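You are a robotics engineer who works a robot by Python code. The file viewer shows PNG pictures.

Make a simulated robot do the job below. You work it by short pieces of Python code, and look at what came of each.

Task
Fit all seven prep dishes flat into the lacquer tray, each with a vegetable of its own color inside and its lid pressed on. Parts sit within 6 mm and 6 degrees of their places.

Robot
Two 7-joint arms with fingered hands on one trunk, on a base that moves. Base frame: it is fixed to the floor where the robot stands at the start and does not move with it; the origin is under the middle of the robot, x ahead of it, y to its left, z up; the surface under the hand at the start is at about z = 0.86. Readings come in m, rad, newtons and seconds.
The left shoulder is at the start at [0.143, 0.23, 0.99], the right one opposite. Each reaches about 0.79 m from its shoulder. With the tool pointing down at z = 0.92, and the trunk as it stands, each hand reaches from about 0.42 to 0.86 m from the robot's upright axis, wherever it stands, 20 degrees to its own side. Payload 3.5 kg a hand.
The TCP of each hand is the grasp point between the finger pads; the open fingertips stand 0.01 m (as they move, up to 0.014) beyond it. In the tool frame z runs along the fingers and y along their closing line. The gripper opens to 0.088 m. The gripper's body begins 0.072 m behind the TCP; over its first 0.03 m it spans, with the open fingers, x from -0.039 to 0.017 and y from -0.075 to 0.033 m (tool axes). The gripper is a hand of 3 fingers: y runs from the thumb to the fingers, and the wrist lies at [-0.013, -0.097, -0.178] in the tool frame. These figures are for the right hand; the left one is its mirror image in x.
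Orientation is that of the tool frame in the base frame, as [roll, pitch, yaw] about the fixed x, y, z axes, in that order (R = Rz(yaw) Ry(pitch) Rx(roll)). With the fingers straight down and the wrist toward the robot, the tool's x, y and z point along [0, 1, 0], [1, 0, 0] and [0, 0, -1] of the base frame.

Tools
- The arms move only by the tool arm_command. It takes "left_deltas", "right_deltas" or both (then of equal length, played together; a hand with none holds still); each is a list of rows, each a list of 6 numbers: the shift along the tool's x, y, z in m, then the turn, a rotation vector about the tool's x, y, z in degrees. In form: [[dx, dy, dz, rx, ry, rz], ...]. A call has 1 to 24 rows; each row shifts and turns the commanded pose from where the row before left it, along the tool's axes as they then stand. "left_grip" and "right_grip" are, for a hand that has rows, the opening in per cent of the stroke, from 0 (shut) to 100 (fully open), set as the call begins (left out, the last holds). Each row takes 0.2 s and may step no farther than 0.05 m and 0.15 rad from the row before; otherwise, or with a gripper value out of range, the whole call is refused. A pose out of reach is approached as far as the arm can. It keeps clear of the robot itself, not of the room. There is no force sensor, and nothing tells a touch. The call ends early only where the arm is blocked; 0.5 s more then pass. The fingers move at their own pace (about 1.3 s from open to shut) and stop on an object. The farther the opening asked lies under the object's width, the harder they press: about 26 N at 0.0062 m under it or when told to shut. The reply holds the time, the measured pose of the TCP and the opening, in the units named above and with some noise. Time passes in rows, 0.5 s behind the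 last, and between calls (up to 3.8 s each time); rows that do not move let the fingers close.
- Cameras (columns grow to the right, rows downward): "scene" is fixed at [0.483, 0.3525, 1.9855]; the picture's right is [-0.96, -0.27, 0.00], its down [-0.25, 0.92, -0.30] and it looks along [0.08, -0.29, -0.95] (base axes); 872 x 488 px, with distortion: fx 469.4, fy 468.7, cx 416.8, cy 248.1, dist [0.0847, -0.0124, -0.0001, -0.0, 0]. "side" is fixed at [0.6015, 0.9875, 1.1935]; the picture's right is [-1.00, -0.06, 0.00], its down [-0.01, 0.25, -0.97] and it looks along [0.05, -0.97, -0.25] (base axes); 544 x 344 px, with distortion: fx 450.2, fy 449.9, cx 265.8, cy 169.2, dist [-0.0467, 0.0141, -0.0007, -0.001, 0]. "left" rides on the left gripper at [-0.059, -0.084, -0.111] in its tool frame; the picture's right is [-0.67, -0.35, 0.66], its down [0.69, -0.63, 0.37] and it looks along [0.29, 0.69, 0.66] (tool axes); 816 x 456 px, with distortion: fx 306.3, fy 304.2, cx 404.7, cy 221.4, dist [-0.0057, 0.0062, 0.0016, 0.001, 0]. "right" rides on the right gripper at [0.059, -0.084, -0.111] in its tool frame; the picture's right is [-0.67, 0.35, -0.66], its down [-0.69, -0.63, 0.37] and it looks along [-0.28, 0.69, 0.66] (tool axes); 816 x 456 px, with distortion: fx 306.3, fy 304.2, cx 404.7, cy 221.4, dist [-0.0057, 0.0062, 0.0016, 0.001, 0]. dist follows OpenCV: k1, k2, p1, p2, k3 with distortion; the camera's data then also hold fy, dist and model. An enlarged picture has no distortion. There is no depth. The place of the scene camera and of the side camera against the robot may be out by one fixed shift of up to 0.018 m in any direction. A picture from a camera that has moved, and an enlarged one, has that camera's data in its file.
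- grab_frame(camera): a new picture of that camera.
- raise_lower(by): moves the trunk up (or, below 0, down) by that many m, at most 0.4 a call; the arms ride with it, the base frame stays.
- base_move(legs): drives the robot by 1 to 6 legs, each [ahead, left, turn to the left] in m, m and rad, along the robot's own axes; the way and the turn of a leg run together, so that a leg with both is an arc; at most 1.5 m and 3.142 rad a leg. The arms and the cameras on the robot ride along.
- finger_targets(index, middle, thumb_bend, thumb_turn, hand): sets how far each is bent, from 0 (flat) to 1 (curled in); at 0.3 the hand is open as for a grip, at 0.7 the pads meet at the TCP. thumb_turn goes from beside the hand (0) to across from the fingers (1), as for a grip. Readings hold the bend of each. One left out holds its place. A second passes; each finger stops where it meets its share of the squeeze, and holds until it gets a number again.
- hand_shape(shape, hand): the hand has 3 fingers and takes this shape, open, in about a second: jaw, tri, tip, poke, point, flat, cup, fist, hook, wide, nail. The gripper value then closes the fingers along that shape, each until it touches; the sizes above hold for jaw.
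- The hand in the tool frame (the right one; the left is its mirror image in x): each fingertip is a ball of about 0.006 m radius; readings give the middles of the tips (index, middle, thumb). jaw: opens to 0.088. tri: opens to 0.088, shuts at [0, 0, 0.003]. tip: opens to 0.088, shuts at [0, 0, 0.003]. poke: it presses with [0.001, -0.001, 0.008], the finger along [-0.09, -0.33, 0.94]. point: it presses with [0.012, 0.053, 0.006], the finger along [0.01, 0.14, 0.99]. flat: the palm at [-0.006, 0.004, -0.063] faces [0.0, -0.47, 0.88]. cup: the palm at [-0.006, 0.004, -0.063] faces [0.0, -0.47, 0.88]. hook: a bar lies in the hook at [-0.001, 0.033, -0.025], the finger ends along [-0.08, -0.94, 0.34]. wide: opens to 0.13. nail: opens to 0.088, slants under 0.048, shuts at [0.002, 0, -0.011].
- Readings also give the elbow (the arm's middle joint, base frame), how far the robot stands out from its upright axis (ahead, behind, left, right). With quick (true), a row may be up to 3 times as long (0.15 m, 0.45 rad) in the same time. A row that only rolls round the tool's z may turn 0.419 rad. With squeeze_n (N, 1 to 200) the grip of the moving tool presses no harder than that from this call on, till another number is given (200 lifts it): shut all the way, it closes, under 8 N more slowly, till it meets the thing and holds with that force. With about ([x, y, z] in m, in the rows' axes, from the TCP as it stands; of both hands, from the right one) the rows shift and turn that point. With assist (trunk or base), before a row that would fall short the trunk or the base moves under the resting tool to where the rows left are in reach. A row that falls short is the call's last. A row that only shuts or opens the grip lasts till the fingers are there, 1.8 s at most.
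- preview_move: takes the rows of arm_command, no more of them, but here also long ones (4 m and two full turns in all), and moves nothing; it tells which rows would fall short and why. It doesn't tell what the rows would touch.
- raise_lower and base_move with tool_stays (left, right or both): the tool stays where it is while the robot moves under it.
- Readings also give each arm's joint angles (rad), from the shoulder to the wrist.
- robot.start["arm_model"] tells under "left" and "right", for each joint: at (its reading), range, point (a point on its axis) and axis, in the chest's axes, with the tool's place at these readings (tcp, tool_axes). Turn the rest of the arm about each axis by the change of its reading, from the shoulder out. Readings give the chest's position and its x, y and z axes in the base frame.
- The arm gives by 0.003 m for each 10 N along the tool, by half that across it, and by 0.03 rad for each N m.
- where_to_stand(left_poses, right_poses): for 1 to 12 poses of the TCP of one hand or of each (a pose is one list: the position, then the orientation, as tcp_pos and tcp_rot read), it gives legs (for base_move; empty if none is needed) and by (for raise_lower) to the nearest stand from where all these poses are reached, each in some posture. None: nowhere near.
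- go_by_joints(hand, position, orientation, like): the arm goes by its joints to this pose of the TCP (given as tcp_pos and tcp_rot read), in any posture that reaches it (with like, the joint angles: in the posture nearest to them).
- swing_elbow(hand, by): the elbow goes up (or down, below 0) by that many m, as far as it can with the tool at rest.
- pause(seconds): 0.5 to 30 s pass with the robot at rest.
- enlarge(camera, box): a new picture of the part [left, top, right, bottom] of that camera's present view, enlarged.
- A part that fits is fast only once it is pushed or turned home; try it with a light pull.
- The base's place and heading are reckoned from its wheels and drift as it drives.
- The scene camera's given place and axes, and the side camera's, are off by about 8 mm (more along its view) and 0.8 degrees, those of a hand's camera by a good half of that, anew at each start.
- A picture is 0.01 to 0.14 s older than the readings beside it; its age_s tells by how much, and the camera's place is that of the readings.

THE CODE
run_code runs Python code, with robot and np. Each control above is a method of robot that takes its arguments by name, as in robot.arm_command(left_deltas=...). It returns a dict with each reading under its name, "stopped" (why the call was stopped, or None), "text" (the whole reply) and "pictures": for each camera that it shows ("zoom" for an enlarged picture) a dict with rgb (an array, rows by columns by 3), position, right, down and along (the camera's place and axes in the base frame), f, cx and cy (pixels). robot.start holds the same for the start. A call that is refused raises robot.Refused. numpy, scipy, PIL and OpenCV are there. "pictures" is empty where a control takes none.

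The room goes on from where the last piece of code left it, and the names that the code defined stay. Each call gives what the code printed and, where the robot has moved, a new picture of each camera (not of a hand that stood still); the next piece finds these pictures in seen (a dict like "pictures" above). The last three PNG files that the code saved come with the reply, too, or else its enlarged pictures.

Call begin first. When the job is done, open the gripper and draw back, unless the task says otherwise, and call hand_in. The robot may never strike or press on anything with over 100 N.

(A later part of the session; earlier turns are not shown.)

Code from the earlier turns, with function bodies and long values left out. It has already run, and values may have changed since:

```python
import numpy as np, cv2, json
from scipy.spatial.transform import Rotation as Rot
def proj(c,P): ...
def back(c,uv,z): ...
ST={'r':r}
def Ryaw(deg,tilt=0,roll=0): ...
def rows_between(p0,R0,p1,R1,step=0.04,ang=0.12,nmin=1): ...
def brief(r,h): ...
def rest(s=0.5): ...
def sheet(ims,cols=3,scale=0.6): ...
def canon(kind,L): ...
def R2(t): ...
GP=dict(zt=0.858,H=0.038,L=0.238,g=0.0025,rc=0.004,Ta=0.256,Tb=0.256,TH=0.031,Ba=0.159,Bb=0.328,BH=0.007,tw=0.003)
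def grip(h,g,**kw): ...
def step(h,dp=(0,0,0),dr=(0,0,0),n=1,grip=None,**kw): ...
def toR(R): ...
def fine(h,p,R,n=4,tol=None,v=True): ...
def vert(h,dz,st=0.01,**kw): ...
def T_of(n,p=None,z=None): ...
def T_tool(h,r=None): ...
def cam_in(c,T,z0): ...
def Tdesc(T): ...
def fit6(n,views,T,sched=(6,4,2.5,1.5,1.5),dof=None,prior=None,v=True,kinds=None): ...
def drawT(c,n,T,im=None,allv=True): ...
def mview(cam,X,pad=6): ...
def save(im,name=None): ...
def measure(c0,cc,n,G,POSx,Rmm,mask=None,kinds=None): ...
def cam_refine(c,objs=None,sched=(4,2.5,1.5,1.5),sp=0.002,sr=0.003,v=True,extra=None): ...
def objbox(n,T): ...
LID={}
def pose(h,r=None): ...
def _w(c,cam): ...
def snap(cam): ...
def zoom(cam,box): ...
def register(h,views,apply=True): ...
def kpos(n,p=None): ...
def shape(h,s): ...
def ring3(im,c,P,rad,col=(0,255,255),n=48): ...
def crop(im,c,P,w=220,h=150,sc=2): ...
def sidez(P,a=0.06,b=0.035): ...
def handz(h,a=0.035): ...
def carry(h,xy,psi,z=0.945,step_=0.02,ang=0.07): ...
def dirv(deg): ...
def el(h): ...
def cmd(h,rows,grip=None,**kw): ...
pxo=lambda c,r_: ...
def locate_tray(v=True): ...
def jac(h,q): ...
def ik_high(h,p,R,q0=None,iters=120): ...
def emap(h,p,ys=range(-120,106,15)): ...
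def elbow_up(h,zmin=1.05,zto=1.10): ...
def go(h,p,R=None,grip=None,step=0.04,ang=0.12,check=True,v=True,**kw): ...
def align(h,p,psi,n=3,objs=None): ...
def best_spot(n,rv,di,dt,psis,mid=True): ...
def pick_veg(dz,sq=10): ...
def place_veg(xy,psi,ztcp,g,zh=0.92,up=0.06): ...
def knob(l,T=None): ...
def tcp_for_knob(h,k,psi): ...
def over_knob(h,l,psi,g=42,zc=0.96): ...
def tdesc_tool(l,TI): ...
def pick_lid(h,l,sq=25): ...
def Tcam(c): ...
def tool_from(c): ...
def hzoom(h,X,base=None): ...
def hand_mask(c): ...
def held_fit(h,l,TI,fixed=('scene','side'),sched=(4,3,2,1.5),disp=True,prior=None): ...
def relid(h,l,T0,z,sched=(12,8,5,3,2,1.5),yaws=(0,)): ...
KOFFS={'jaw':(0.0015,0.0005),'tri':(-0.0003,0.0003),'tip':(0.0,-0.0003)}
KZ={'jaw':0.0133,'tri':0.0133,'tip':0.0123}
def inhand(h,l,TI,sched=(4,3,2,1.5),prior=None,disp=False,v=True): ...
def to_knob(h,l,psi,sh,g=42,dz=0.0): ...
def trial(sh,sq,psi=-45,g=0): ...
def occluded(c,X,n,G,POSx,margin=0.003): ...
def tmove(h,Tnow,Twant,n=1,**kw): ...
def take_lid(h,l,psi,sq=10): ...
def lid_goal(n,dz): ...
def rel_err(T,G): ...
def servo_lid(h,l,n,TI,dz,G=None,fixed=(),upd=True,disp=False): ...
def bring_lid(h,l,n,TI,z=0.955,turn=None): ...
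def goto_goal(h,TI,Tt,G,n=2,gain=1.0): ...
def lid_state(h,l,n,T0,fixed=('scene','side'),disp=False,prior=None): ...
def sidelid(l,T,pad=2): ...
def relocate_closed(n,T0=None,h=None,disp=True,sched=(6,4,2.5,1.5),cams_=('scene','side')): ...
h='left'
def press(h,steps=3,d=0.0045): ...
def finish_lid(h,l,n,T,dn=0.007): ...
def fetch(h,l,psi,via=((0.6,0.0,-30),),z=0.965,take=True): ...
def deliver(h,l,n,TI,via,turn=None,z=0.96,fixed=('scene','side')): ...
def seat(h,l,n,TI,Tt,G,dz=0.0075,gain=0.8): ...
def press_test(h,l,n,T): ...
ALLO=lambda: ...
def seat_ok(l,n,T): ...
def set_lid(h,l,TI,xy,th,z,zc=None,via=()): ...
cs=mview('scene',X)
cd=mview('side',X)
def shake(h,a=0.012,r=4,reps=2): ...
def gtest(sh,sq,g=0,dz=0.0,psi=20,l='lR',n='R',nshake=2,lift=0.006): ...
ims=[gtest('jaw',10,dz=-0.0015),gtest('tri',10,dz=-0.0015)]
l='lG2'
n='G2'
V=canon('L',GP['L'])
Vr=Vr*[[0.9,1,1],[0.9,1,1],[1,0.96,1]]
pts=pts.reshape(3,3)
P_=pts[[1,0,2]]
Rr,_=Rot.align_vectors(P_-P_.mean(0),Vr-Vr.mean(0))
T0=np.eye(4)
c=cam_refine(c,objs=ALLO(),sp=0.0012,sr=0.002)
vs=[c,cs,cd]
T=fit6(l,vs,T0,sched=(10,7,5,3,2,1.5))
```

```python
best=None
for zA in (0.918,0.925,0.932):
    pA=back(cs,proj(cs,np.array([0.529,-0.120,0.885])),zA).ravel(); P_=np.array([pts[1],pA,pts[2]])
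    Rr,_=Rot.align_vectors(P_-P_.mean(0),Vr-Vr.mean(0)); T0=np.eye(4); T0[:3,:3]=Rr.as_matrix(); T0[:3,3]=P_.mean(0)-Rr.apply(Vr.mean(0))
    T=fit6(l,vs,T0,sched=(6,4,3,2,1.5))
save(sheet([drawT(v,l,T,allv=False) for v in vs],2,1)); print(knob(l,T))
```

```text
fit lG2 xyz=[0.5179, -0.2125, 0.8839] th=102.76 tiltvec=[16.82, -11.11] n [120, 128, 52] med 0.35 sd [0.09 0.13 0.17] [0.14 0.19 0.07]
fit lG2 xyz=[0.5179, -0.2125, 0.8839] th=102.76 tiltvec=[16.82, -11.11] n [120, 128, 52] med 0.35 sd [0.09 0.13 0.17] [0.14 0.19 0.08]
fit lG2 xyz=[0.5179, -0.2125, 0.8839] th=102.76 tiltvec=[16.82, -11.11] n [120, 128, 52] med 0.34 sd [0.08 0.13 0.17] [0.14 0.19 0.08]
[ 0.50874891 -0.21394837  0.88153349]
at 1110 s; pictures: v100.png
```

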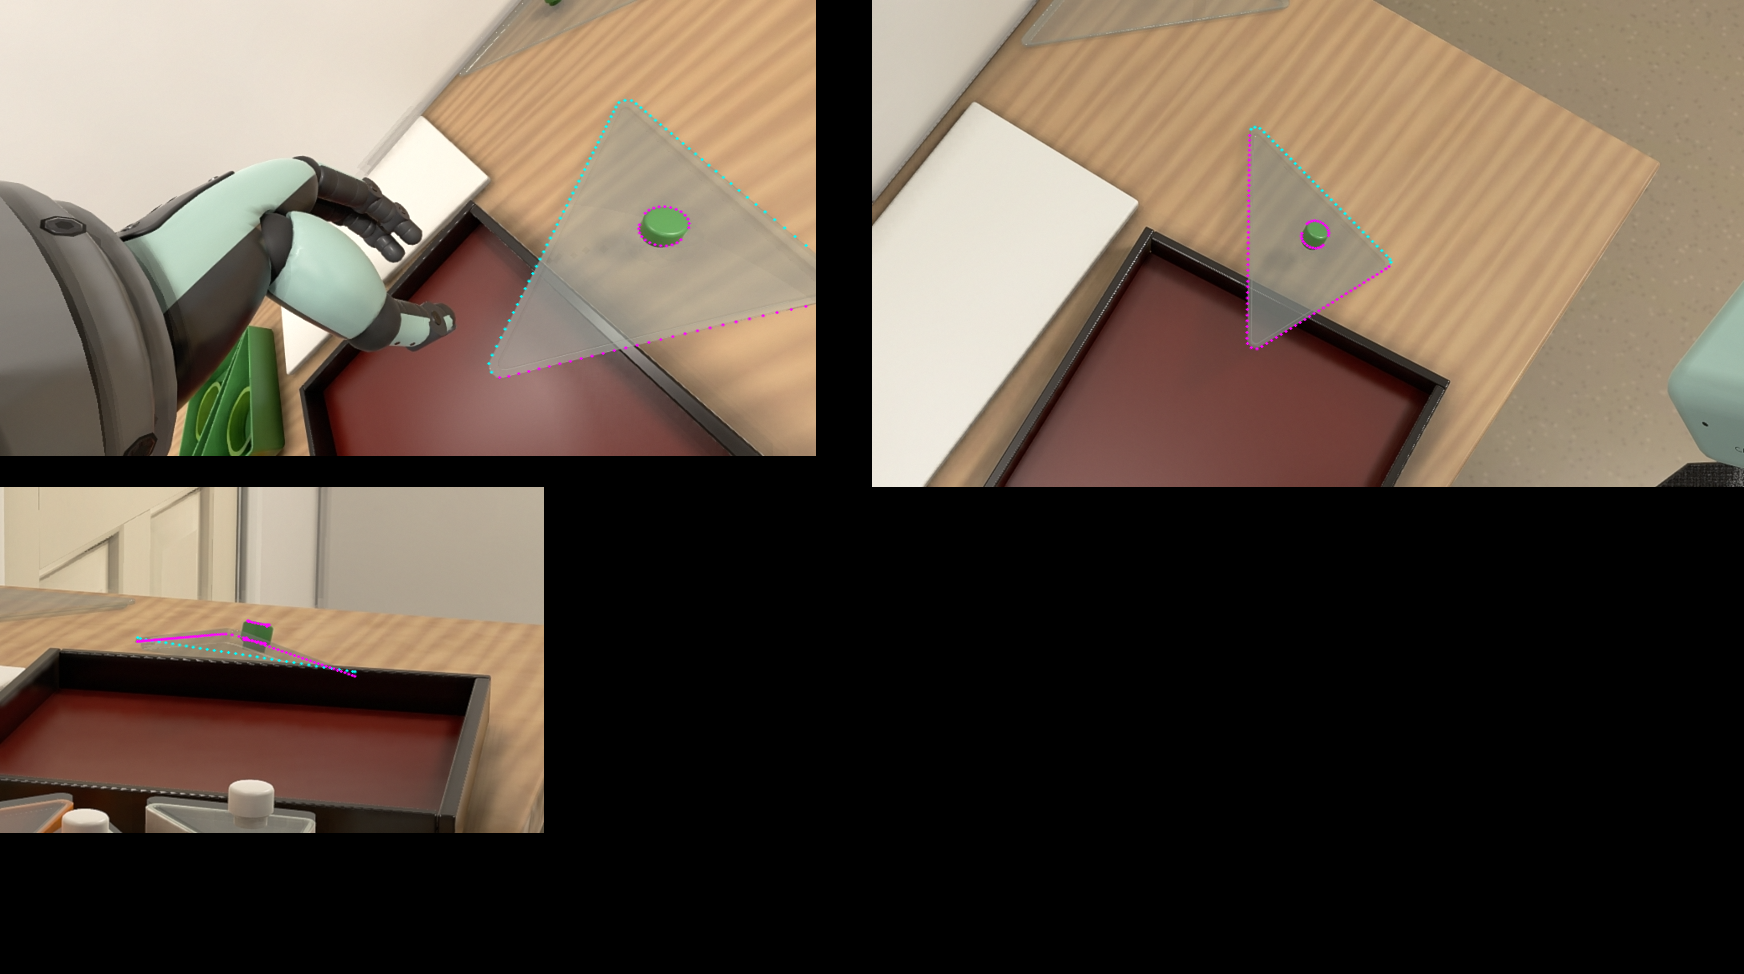

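```python
LID[l]=T; Ttilt=T.copy()
def tool_for(h,l,T,rel,sh='tri',up=0.0):
    """tool pose for gripping the knob of lid pose T; rel = hand yaw minus the lid's theta (deg)"""
    W=np.eye(4); W[:3,:3]=T[:3,:3]@Ryaw(rel); ko=np.r_[np.array(KOFFS[sh])*[1 if h=='left' else -1,1],KZ[sh]+up]
    W[:3,3]=knob(l,T)-W[:3,:3]@ko; return W
for psi in (12,0,-10,-20,-30,-45):
    W=tool_for(h,l,T,psi-102.8); Wu=tool_for(h,l,T,psi-102.8,up=0.04); p0,R0=pose(h)
    rows=rows_between(p0,R0,Wu[:3,3],Wu[:3,:3],0.03,0.08)+rows_between(Wu[:3,3],Wu[:3,:3],W[:3,3]-[0,0,0.003],W[:3,:3],0.012,0.08)
    print(psi,robot.preview_move(left_deltas=rows)['text'].split('\n')[0][:170], ik_high(h,W[:3,3],W[:3,:3])[:2])
```

```text
12 every row is in reach (np.float64(1.1619489744872495e-16), array([ 0.39545448, -0.00478717,  1.14392667]))
0 every row is in reach (np.float64(1.570681281934517e-16), array([0.41537465, 0.01601098, 1.1405417 ]))
-10 every row is in reach (np.float64(9.93353076039344e-17), array([0.43135534, 0.0333902 , 1.1344231 ]))
-20 every row is in reach (np.float64(1.7921692564778175e-16), array([0.44618199, 0.05029834, 1.12570001]))
-30 every row is in reach (np.float64(1.3835540937664099e-16), array([0.45495897, 0.06547374, 1.12275938]))
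-45 every row is in reach (np.float64(1.858673247347271e-16), array([0.46393817, 0.08538693, 1.12026602]))
at 1110 s; pictures: scene, side
```

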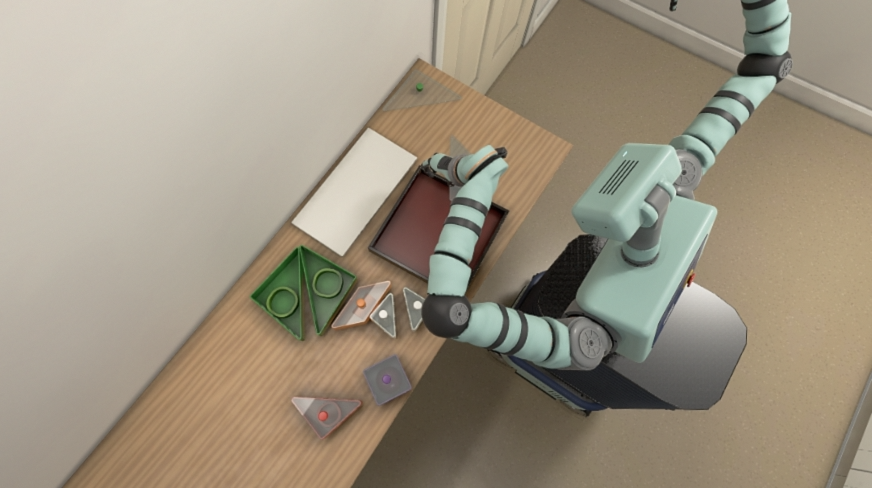

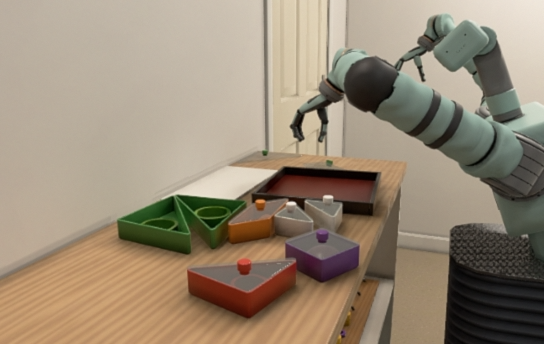

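```python
def to_knob6(h,l,rel,sh='tri',g=42,prior=None):
    W=tool_for(h,l,LID[l],rel,sh,0.04); go(h,W[:3,3],W[:3,:3],grip=g,step=0.03,ang=0.08,v=False)
    W=tool_for(h,l,LID[l],rel,sh,0.022); go(h,W[:3,3],W[:3,:3],v=False); fine(h,W[:3,3],W[:3,:3],2,v=False); elbow_up(h,1.04)
    for up in (0.022,0.009):
        rest(); c=mview(h,None); c['mask']=hand_mask(c); Tt=tool_from(c)
        T=fit6(l,[c],LID[l],sched=(4,3,2,1.5),prior=prior or [0.002,0.002,0.0015,0.003,0.003,0.006],v=False)
        W=tool_for(h,l,T,rel,sh,up); tmove(h,Tt,W,3)
    cmd(h,[[0,0,0.003,0,0,0]]*3); rest()
    return inhand(h,l,np.linalg.inv(T_tool(h))@T,prior=[0.002]*3+[0.003,0.003,0.01])
TI=to_knob6(h,l,3-102.8); print(el(h))
grip(h,0,squeeze_n=10); rest(); TI=inhand(h,l,TI,sched=(7,5,3,2,1.5))
vert(h,0.006,0.003); rest(1.0); TI=inhand(h,l,TI,sched=(6,4,3,2,1.5),disp=True)
```

```text
knob base in tool [0.9, -1.5, 12.0] normal tilt(deg) [-0.27, -0.18] yaw 99.98 [[-0.0084, 0.0242, 0.0031], [0.0072, 0.0242, 0.0032], [-0.0001, -0.0256, 0.0023]] 0.0372
elbow=[0.4036, 0.0107, 1.146] q=[2.573, 0.335, -1.824, 1.52, 2.178, -2.032, 2.51]
    knob base in tool [0.9, -2.7, 11.7] normal tilt(deg) [-0.07, -0.74] yaw 100.66 [[-0.0073, 0.0076, 0.0026], [0.0071, 0.0114, 0.0031], [-0.0003, -0.0148, 0.002]] 0.013
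    knob base in tool [0.7, -2.7, 11.5] normal tilt(deg) [-2.9, -1.27] yaw 98.56 [[-0.007, 0.0072, 0.0028], [0.0071, 0.0114, 0.0031], [-0.0003, -0.0138, 0.002]] 0.0117
at 1122 s; pictures: scene, left, side, v101.png
```

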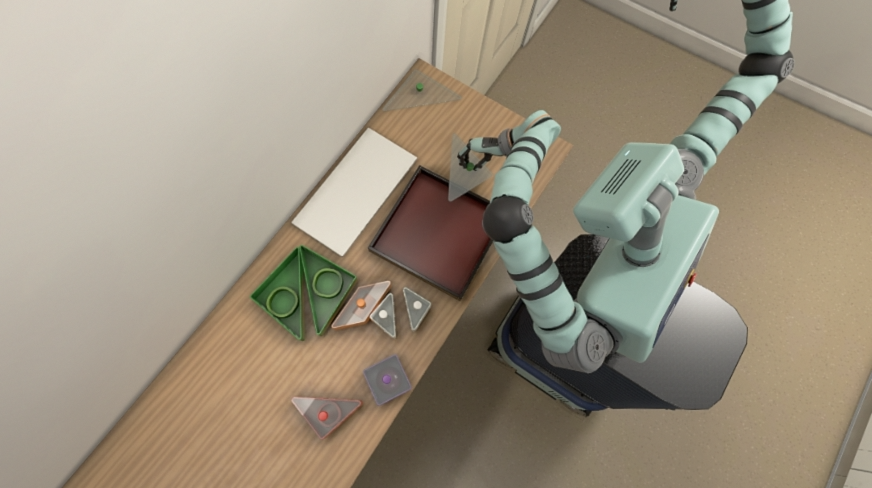

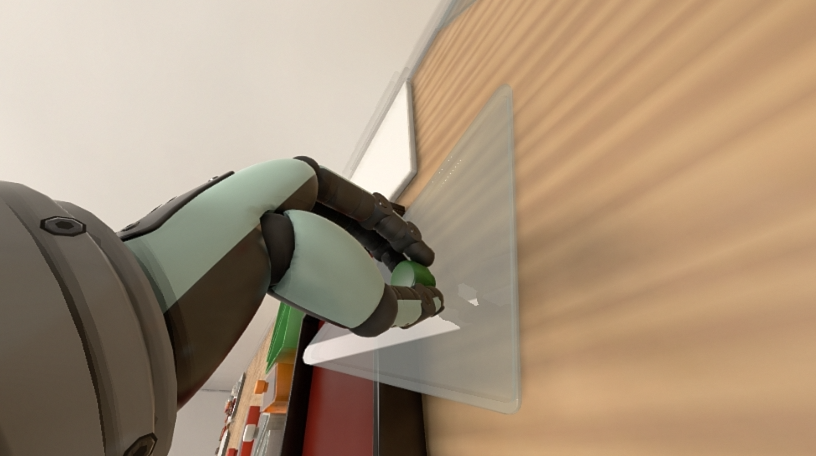

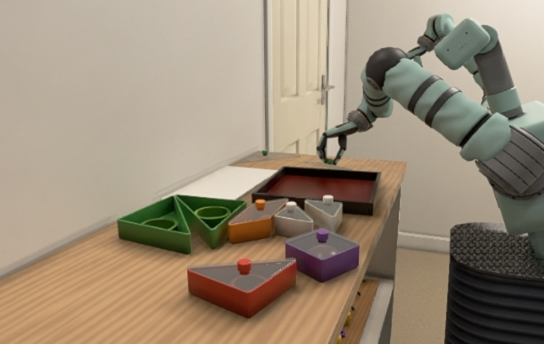

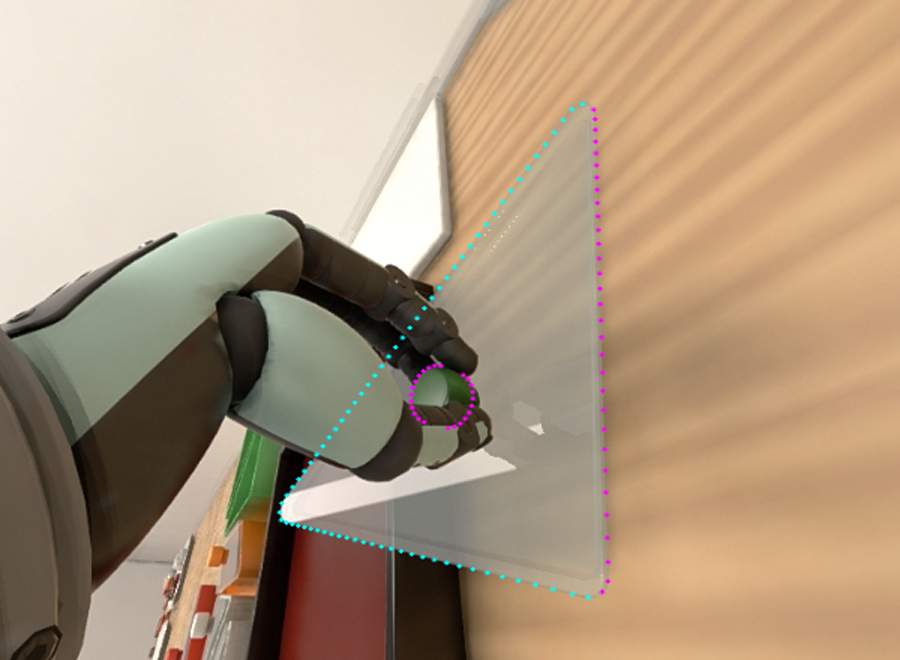

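```python
def holding(h):
    if ST['r'][h+'_gripper_width']<0.005: raise RuntimeError('lost it: '+brief(ST['r'],h))
def sgo(h,p,R=None,v=0.012,w=0.04,check=True,ramp=3):
    """smooth move: ramped rows, chunks of up to 24 rows"""
    p0,R0=pose(h); p=np.array(p,float); R=R0 if R is None else toR(R)
    if check:
        t=robot.preview_move(**{h+'_deltas':rows_between(p0,R0,p,R,step=0.04,ang=0.12)})['text']
        if not t.startswith('every row is in reach'): raise RuntimeError('unreachable: '+t)
    rv=Rot.from_matrix(R0.T@R).as_rotvec(); N=max(np.linalg.norm(p-p0)/v,np.linalg.norm(rv)/w,1); nch=int(np.ceil(N/14))
    for k in range(nch):
        m=int(np.ceil(N/nch))+ramp; ww=np.minimum(np.minimum(np.arange(m)+1,m-np.arange(m))/(ramp+1),1); s=k/nch+np.r_[0,np.cumsum(ww)]/ww.sum()/nch
        P=[p0+(p-p0)*x for x in s]; RR=[R0@Rot.from_rotvec(rv*x).as_matrix() for x in s]
        rows=[list(np.r_[RR[i].T@(P[i+1]-P[i]),np.degrees(Rot.from_matrix(RR[i].T@RR[i+1]).as_rotvec())]) for i in range(m)]
        r=cmd(h,rows)
        if r['stopped']: raise RuntimeError('stopped '+r['text'])
        holding(h); elbow_up(h,1.03)
    return ST['r']
vert(h,0.012,0.004)
sgo(h,[0.52,-0.265,0.915],Ryaw(-8)); rest(); TI=inhand(h,l,TI,sched=(6,4,3,2,1.5))
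sgo(h,[0.515,-0.305,0.893],Ryaw(-12)); rest(); TI=inhand(h,l,TI,sched=(6,4,3,2,1.5))
shake(h,0.008,3); rest(); TI=inhand(h,l,TI,sched=(6,4,3,2,1.5)); rest(4); TI=inhand(h,l,TI,sched=(6,4,3,2,1.5),disp=True); print(el(h))
```

```text
knob base in tool [1.2, -2.5, 11.6] normal tilt(deg) [-1.05, -2.93] yaw 100.49 [[-0.0086, 0.0069, 0.0031], [0.0079, 0.0124, 0.0029], [-0.0003, -0.0138, 0.002]] 0.0109
    knob base in tool [1.4, -2.5, 11.6] normal tilt(deg) [-0.38, -2.86] yaw 99.53 [[-0.0086, 0.0069, 0.0031], [0.0079, 0.0124, 0.0029], [-0.0003, -0.0138, 0.002]] 0.0112
    knob base in tool [1.5, -2.5, 11.7] normal tilt(deg) [-0.47, -3.03] yaw 99.28 [[-0.0086, 0.0069, 0.0031], [0.0079, 0.0124, 0.0029], [-0.0003, -0.0138, 0.002]] 0.0112
    knob base in tool [1.3, -2.8, 11.6] normal tilt(deg) [-0.77, -2.51] yaw 97.21 [[-0.0076, 0.007, 0.0027], [0.0072, 0.0109, 0.003], [0.0015, -0.0145, 0.0016]] 0.012
elbow=[0.4384, 0.0161, 1.0997] q=[2.367, 0.358, -1.555, 1.326, 1.897, -1.723, 2.143]
at 1138 s; pictures: scene, left, side, v102.png
```

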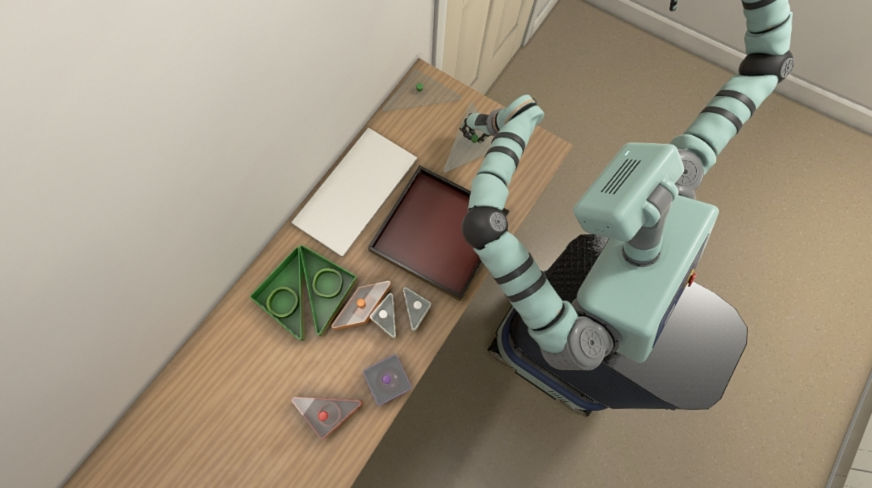

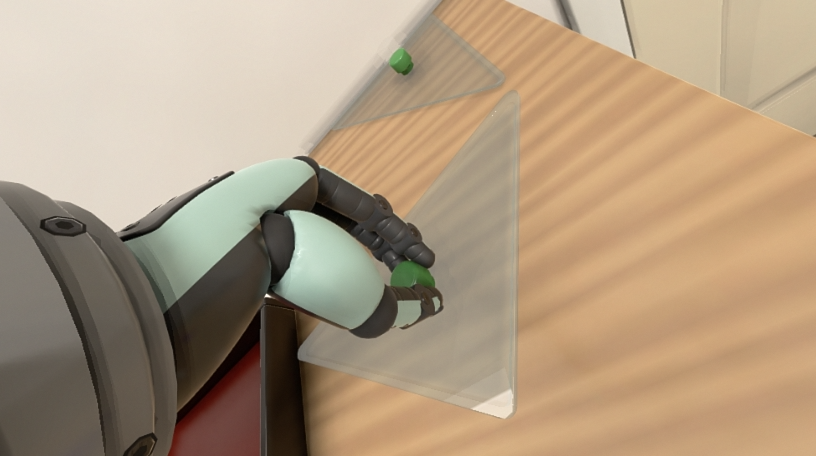

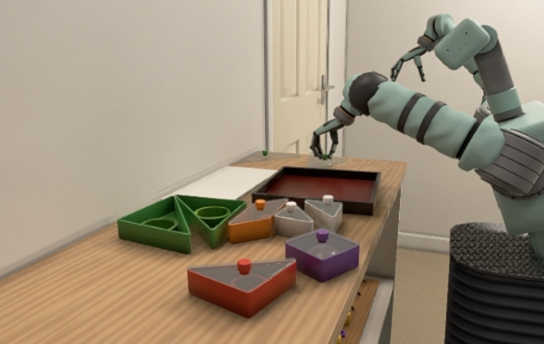

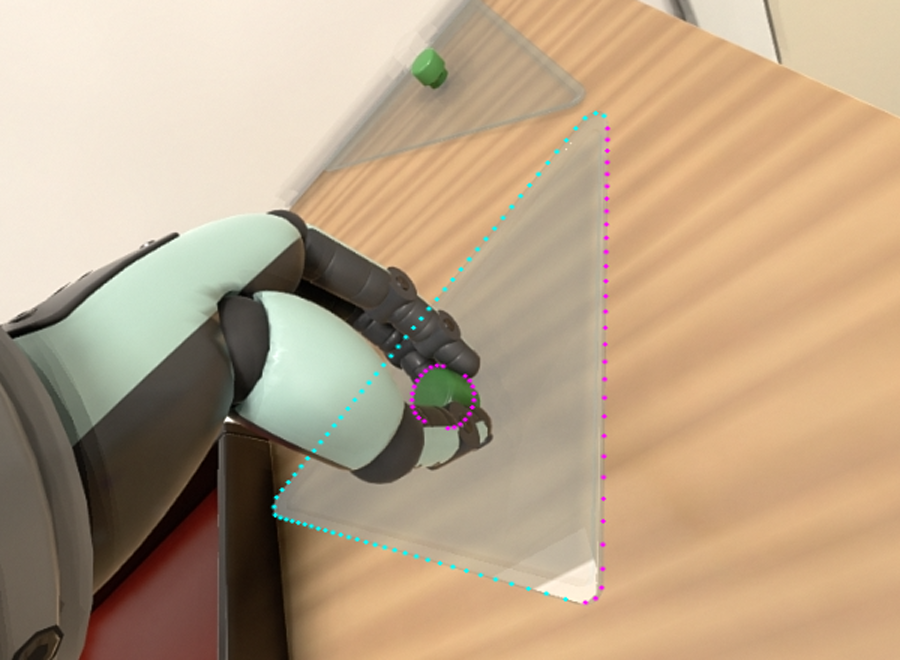

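```python
def deliver(h,l,n,TI,via,turn=None,z=0.952,fixed=('scene','side')):
    for x,y,zz,a in via:
        sgo(h,[x,y,zz],a); rest(); TI=inhand(h,l,TI,sched=(5,4,3,2,1.5))
    G=lid_goal(n,0.02)
    if turn is not None: G[:2,:2]=G[:2,:2]@R2(np.radians(turn))
    W=G@np.linalg.inv(TI); sgo(h,[W[0,3],W[1,3],z],W[:3,:3]); elbow_up(h); fine(h,W[:3,3],W[:3,:3],2,v=False); holding(h); rest()
    TI=inhand(h,l,TI,sched=(5,4,3,2,1.5))
    TI,Tt,G=servo_lid(h,l,n,TI,0.011,fixed=fixed); goto_goal(h,TI,Tt,G); holding(h)
    TI,Tt,G=servo_lid(h,l,n,TI,0.007,fixed=fixed); goto_goal(h,TI,Tt,G)
    TI,Tt,G=servo_lid(h,l,n,TI,0.007,fixed=fixed,disp=True)
    c=mview('side',objbox(l,Tt@TI),3); save(cv2.resize(drawT(c,n,T_of(n),drawT(c,l,Tt@TI,allv=False),allv=False),None,fx=2,fy=2,interpolation=cv2.INTER_CUBIC))
    return TI,Tt,G
vert(h,0.03,0.008)
TI,Tt,G=deliver(h,l,n,TI,((0.58,-0.17,0.925,-8),(0.67,-0.02,0.952,5))); print(el(h))
```

```text
knob base in tool [2.0, -2.8, 12.1] normal tilt(deg) [0.44, -1.41] yaw 99.57 [[-0.0076, 0.007, 0.0027], [0.0077, 0.0113, 0.0027], [0.0005, -0.0133, 0.0013]] 0.0103
    knob base in tool [1.9, -2.4, 11.9] normal tilt(deg) [0.31, -3.09] yaw 102.41 [[-0.0083, 0.007, 0.0024], [0.0087, 0.0114, 0.002], [0.0003, -0.0133, 0.0023]] 0.0106
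    knob base in tool [2.3, -2.8, 12.2] normal tilt(deg) [1.09, -1.92] yaw 96.49 [[-0.008, 0.0065, 0.0028], [0.0072, 0.012, 0.0022], [0.0011, -0.0142, 0.002]] 0.0116
cam left n 155 med 0.54 true-minus-read at TCP (mm) [-1.5  0.9  0.5] rot [ 0.08 -0.03 -0.08] sd [0.3 0.4 0.2 1.5 1.3 1.1]
  dish seen vs known [ 0.01 -0.11  0.  ] [ 0.    0.   -0.06]
fit lG2 xyz=[0.7632, 0.1758, 0.9212] th=114.15 tiltvec=[0.52, -1.37] n [79, 62, 64] med 0.76 sd [0.11 0.13 0.15] [0.16 0.19 0.08]
    knob base in tool [2.8, -2.4, 13.2] normal tilt(deg) [0.62, -1.81] yaw 96.55
  lid minus goal [-0.04  2.01 10.15] [ 0.59 -1.34 -6.12]
cam left n 144 med 0.42 true-minus-read at TCP (mm) [-1.4  0.8  1.4] rot [ 0.08 -0.06 -0.04] sd [0.3 0.4 0.2 1.5 1.4 1.2]
  dish seen vs known [ 0.06 -0.09  0.  ] [ 0.    0.   -0.04]
fit lG2 xyz=[0.7625, 0.1728, 0.9116] th=121.87 tiltvec=[0.29, 0.03] n [73, 57, 62] med 2.40 sd [0.16 0.19 0.16] [0.2  0.23 0.13]
    knob base in tool [3.1, -2.4, 13.0] normal tilt(deg) [0.53, -1.61] yaw 98.26
  lid minus goal [-0.77 -1.03  4.57] [0.29 0.02 1.58]
cam left n 144 med 0.42 true-minus-read at TCP (mm) [-1.3  0.6 -0.9] rot [ 0.07  0.05 -0.07] sd [0.3 0.4 0.2 1.6 1.3 1.2]
  dish seen vs known [ 0.03 -0.11  0.  ] [ 0.    0.   -0.09]
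fit lG2 xyz=[0.7643, 0.1747, 0.9068] th=121.93 tiltvec=[-0.25, -0.45] n [84, 67, 73] med 0.70 sd [0.09 0.13 0.14] [0.15 0.17 0.08]
    knob base in tool [3.0, -1.8, 13.7] normal tilt(deg) [0.27, -1.2] yaw 99.68
  lid minus goal [ 1.06  0.9  -0.28] [-0.26 -0.45  1.68]
elbow=[0.4414, 0.3381, 1.0774] q=[2.105, 1.461, -1.55, 1.536, 1.742, -1.658, 1.782]
at 1160 s; pictures: scene, left, side, v103.png, v104.png
```

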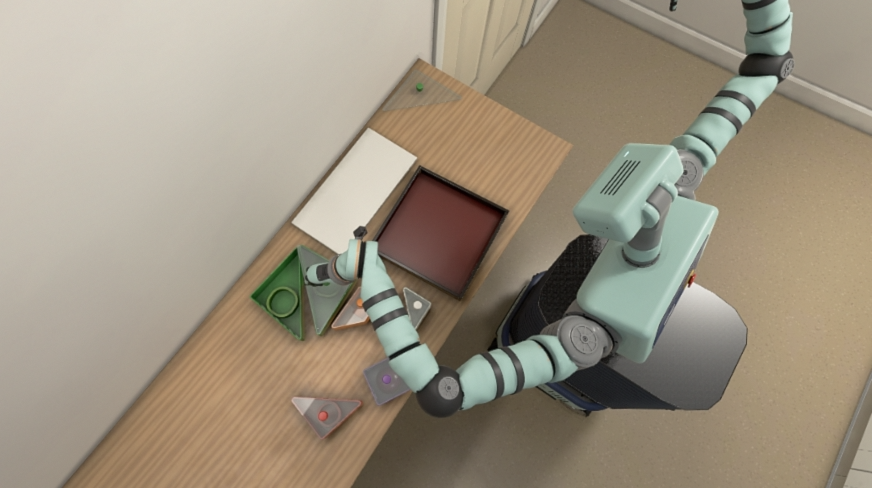

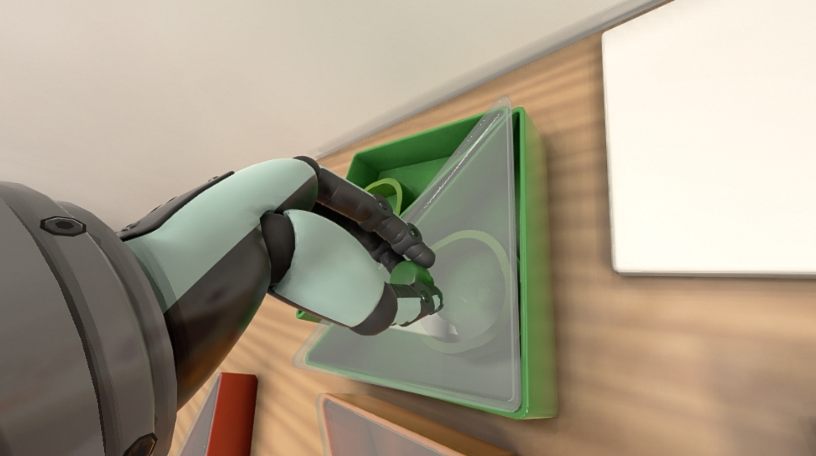

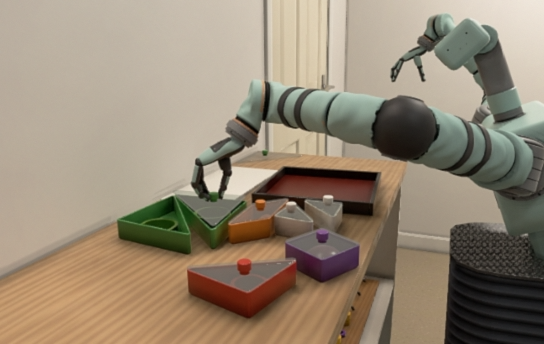

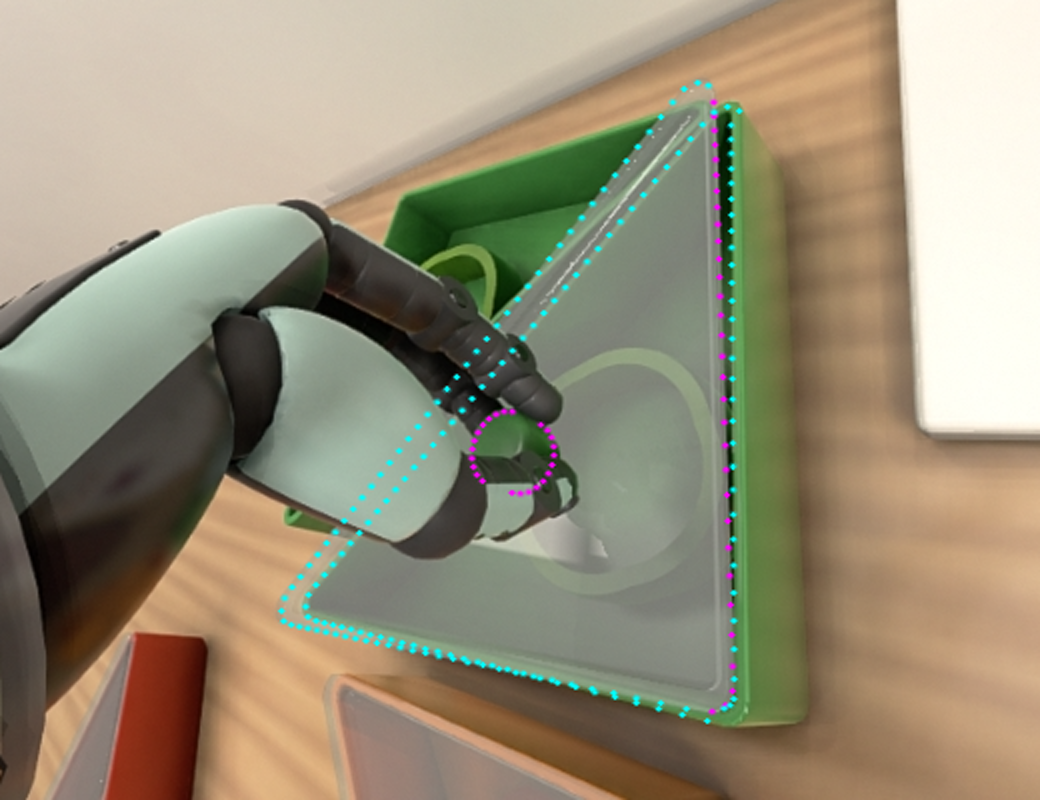

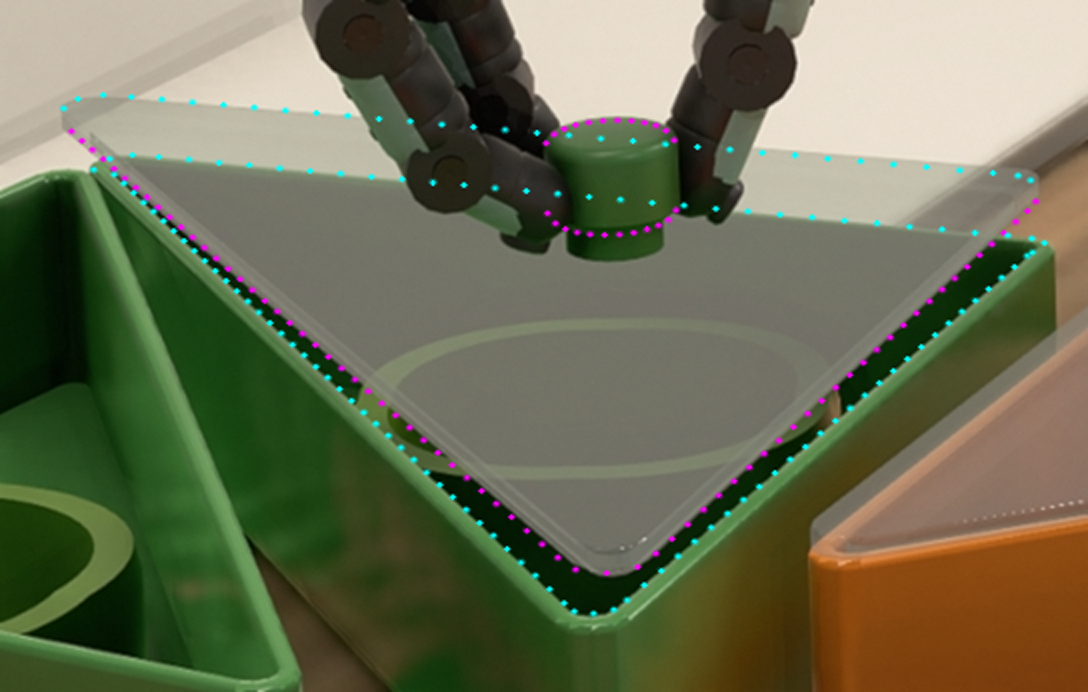

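```python
def converge(h,l,n,TI,Tt,G,dz=0.006,tries=5,fixed=('scene','side')):
    for i in range(tries):
        goto_goal(h,TI,Tt,G); holding(h); rest(); TI=inhand(h,l,TI,sched=(5,3,2,1.5))
        TI,Tt,G=servo_lid(h,l,n,TI,dz,fixed=fixed); e,er=rel_err(Tt@TI,G)
        if np.abs(e[:2]).max()<1.3 and abs(er[2])<0.5: return TI,Tt,G,True
    return TI,Tt,G,False
TI,Tt,G,okk=converge(h,l,n,TI,Tt,G)
if okk: T=seat(h,l,n,TI,Tt,G,dz=0.0065)
```

```text
knob base in tool [2.6, -2.2, 12.8] normal tilt(deg) [0.56, -0.51] yaw 99.36 [[-0.0066, 0.0076, 0.003], [0.0077, 0.0117, 0.0017], [0.0002, -0.0128, 0.0029]] 0.0108
cam left n 143 med 0.49 true-minus-read at TCP (mm) [-1.6  0.5  0.5] rot [ 0.04  0.06 -0.09] sd [0.3 0.4 0.2 1.6 1.3 1.2]
  dish seen vs known [ 0.   -0.19  0.  ] [ 0.    0.   -0.13]
fit lG2 xyz=[0.7629, 0.1732, 0.9069] th=120.26 tiltvec=[-0.16, -0.82] n [84, 66, 76] med 0.55 sd [0.09 0.12 0.13] [0.15 0.16 0.07]
    knob base in tool [3.0, -1.9, 13.7] normal tilt(deg) [0.12, -0.64] yaw 99.63
  lid minus goal [-0.31 -0.5   0.82] [-0.16 -0.82  0.05]
  lid vs seated [ 0.88  1.03 -0.22] [-0.38 -0.   -0.23] corner gaps [ 0.3 -1.   0. ] tool z 0.9149 [[-0.0064, 0.0062, 0.0031], [0.0082, 0.012, 0.0023], [0.0023, -0.0131, 0.0022]]
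at 1164 s; pictures: scene, left, side, v105.png
```

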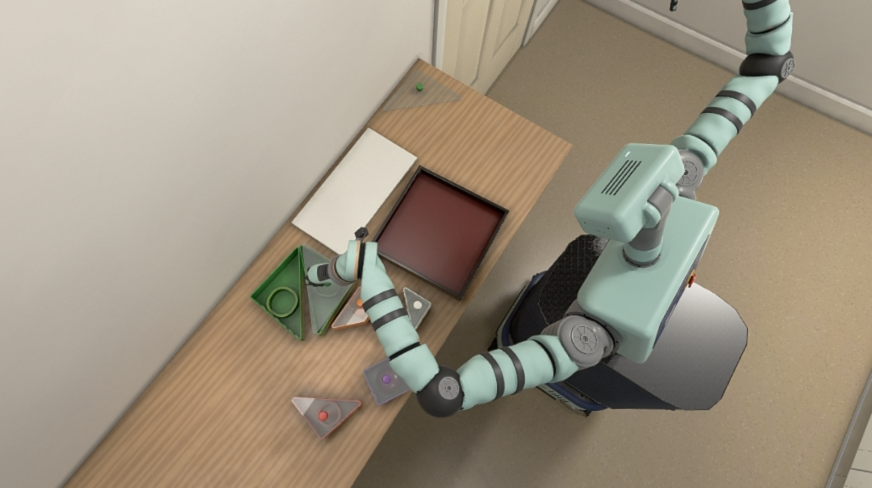

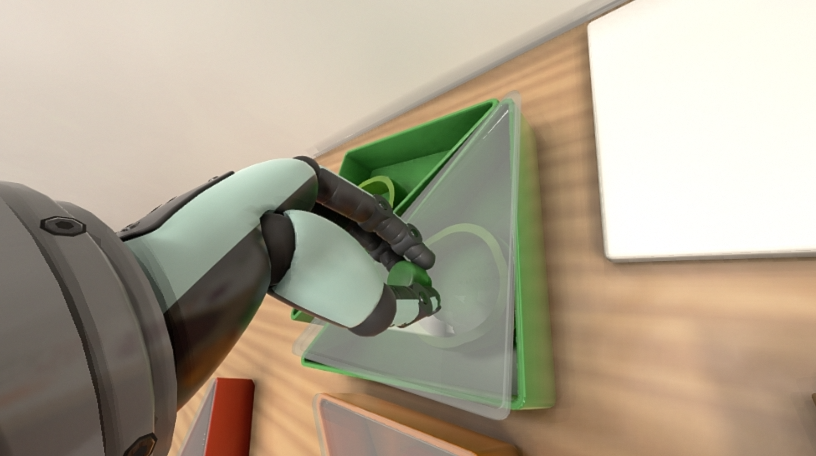

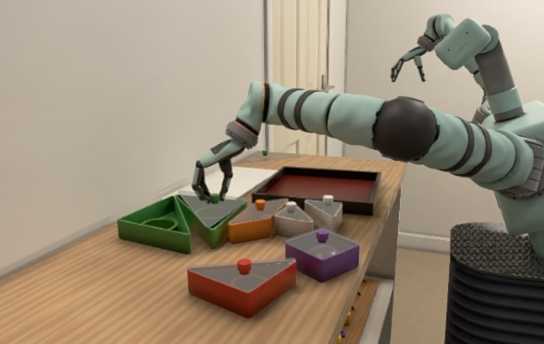

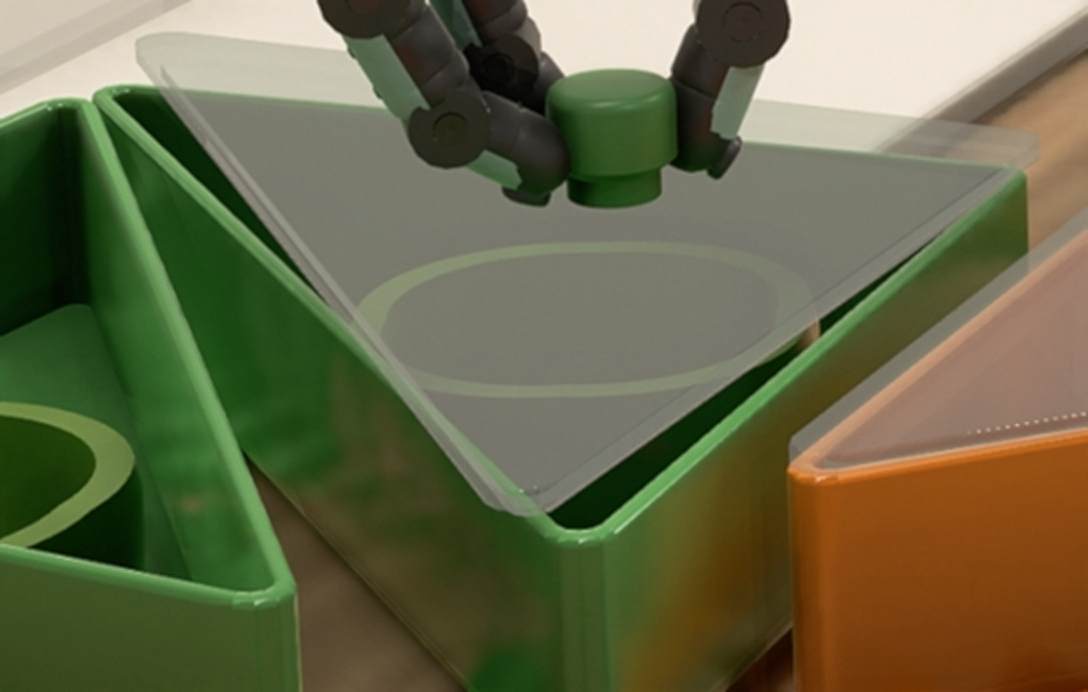

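```python
step(h,(0,0,0.003),n=2); grip(h,42); vert(h,0.022,0.008); rest()
def best_fit(l,vs,T0,yaws,dof,sched=(4,3,2,1.5)):
    out=[]
    for y in yaws:
        T=T0.copy(); k=knob(l,T); Rz=np.eye(3); Rz[:2,:2]=R2(np.radians(y)); T[:3,:3]=Rz@T[:3,:3]; T[:3,3]=k+Rz@(T[:3,3]-k)
        T=fit6(l,vs,T,sched=sched,dof=dof,v=False,prior=[0.004]*3+[0.03]*3); q=0
        for c in vs:
            ms=measure(c,cam_in(c,T,GP['lz']),l,GP,{l:np.zeros(3)},1.5,c['mask']); q+=sum((np.abs(m['off']*m['mm'])<0.5).sum() for m in ms)
        out.append((q,T)); print(y,q,Tdesc(T))
    return max(out,key=lambda a:a[0])[1]
c=mview(h,None); c['mask']=hand_mask(c); c=cam_refine(c,objs=[o for o in ALLO() if o!=n],sp=0.0012,sr=0.002)
T0=lid_goal(n,0.0045); vs=[c,mview('scene',objbox(l,T0),8),mview('side',objbox(l,T0),6)]
T=best_fit(l,vs,T0,(-7,-5,-3),None); save(sheet([drawT(v,l,T,allv=False) for v in vs],2,1)); print(rel_err(T,lid_goal(n,0)))
```

```text
cam left n 86 med 0.36 true-minus-read at TCP (mm) [ 0.3 -1.  -0.5] rot [ 0.05 -0.02 -0.11] sd [0.6 0.5 0.8 1.6 1.6 1.2]
-7 176 xyz=[0.7633, 0.1733, 0.9034] th=116.53 tiltvec=[-0.24, -0.74]
-5 174 xyz=[0.7633, 0.1733, 0.9034] th=116.54 tiltvec=[-0.26, -0.78]
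-3 175 xyz=[0.7633, 0.1733, 0.9034] th=116.55 tiltvec=[-0.26, -0.77]
(array([ 0.08414162, -0.57581709,  3.3658345 ]), array([-0.21298624, -0.74971439, -3.7972662 ]))
at 1167 s; pictures: scene, left, side, v106.png
```

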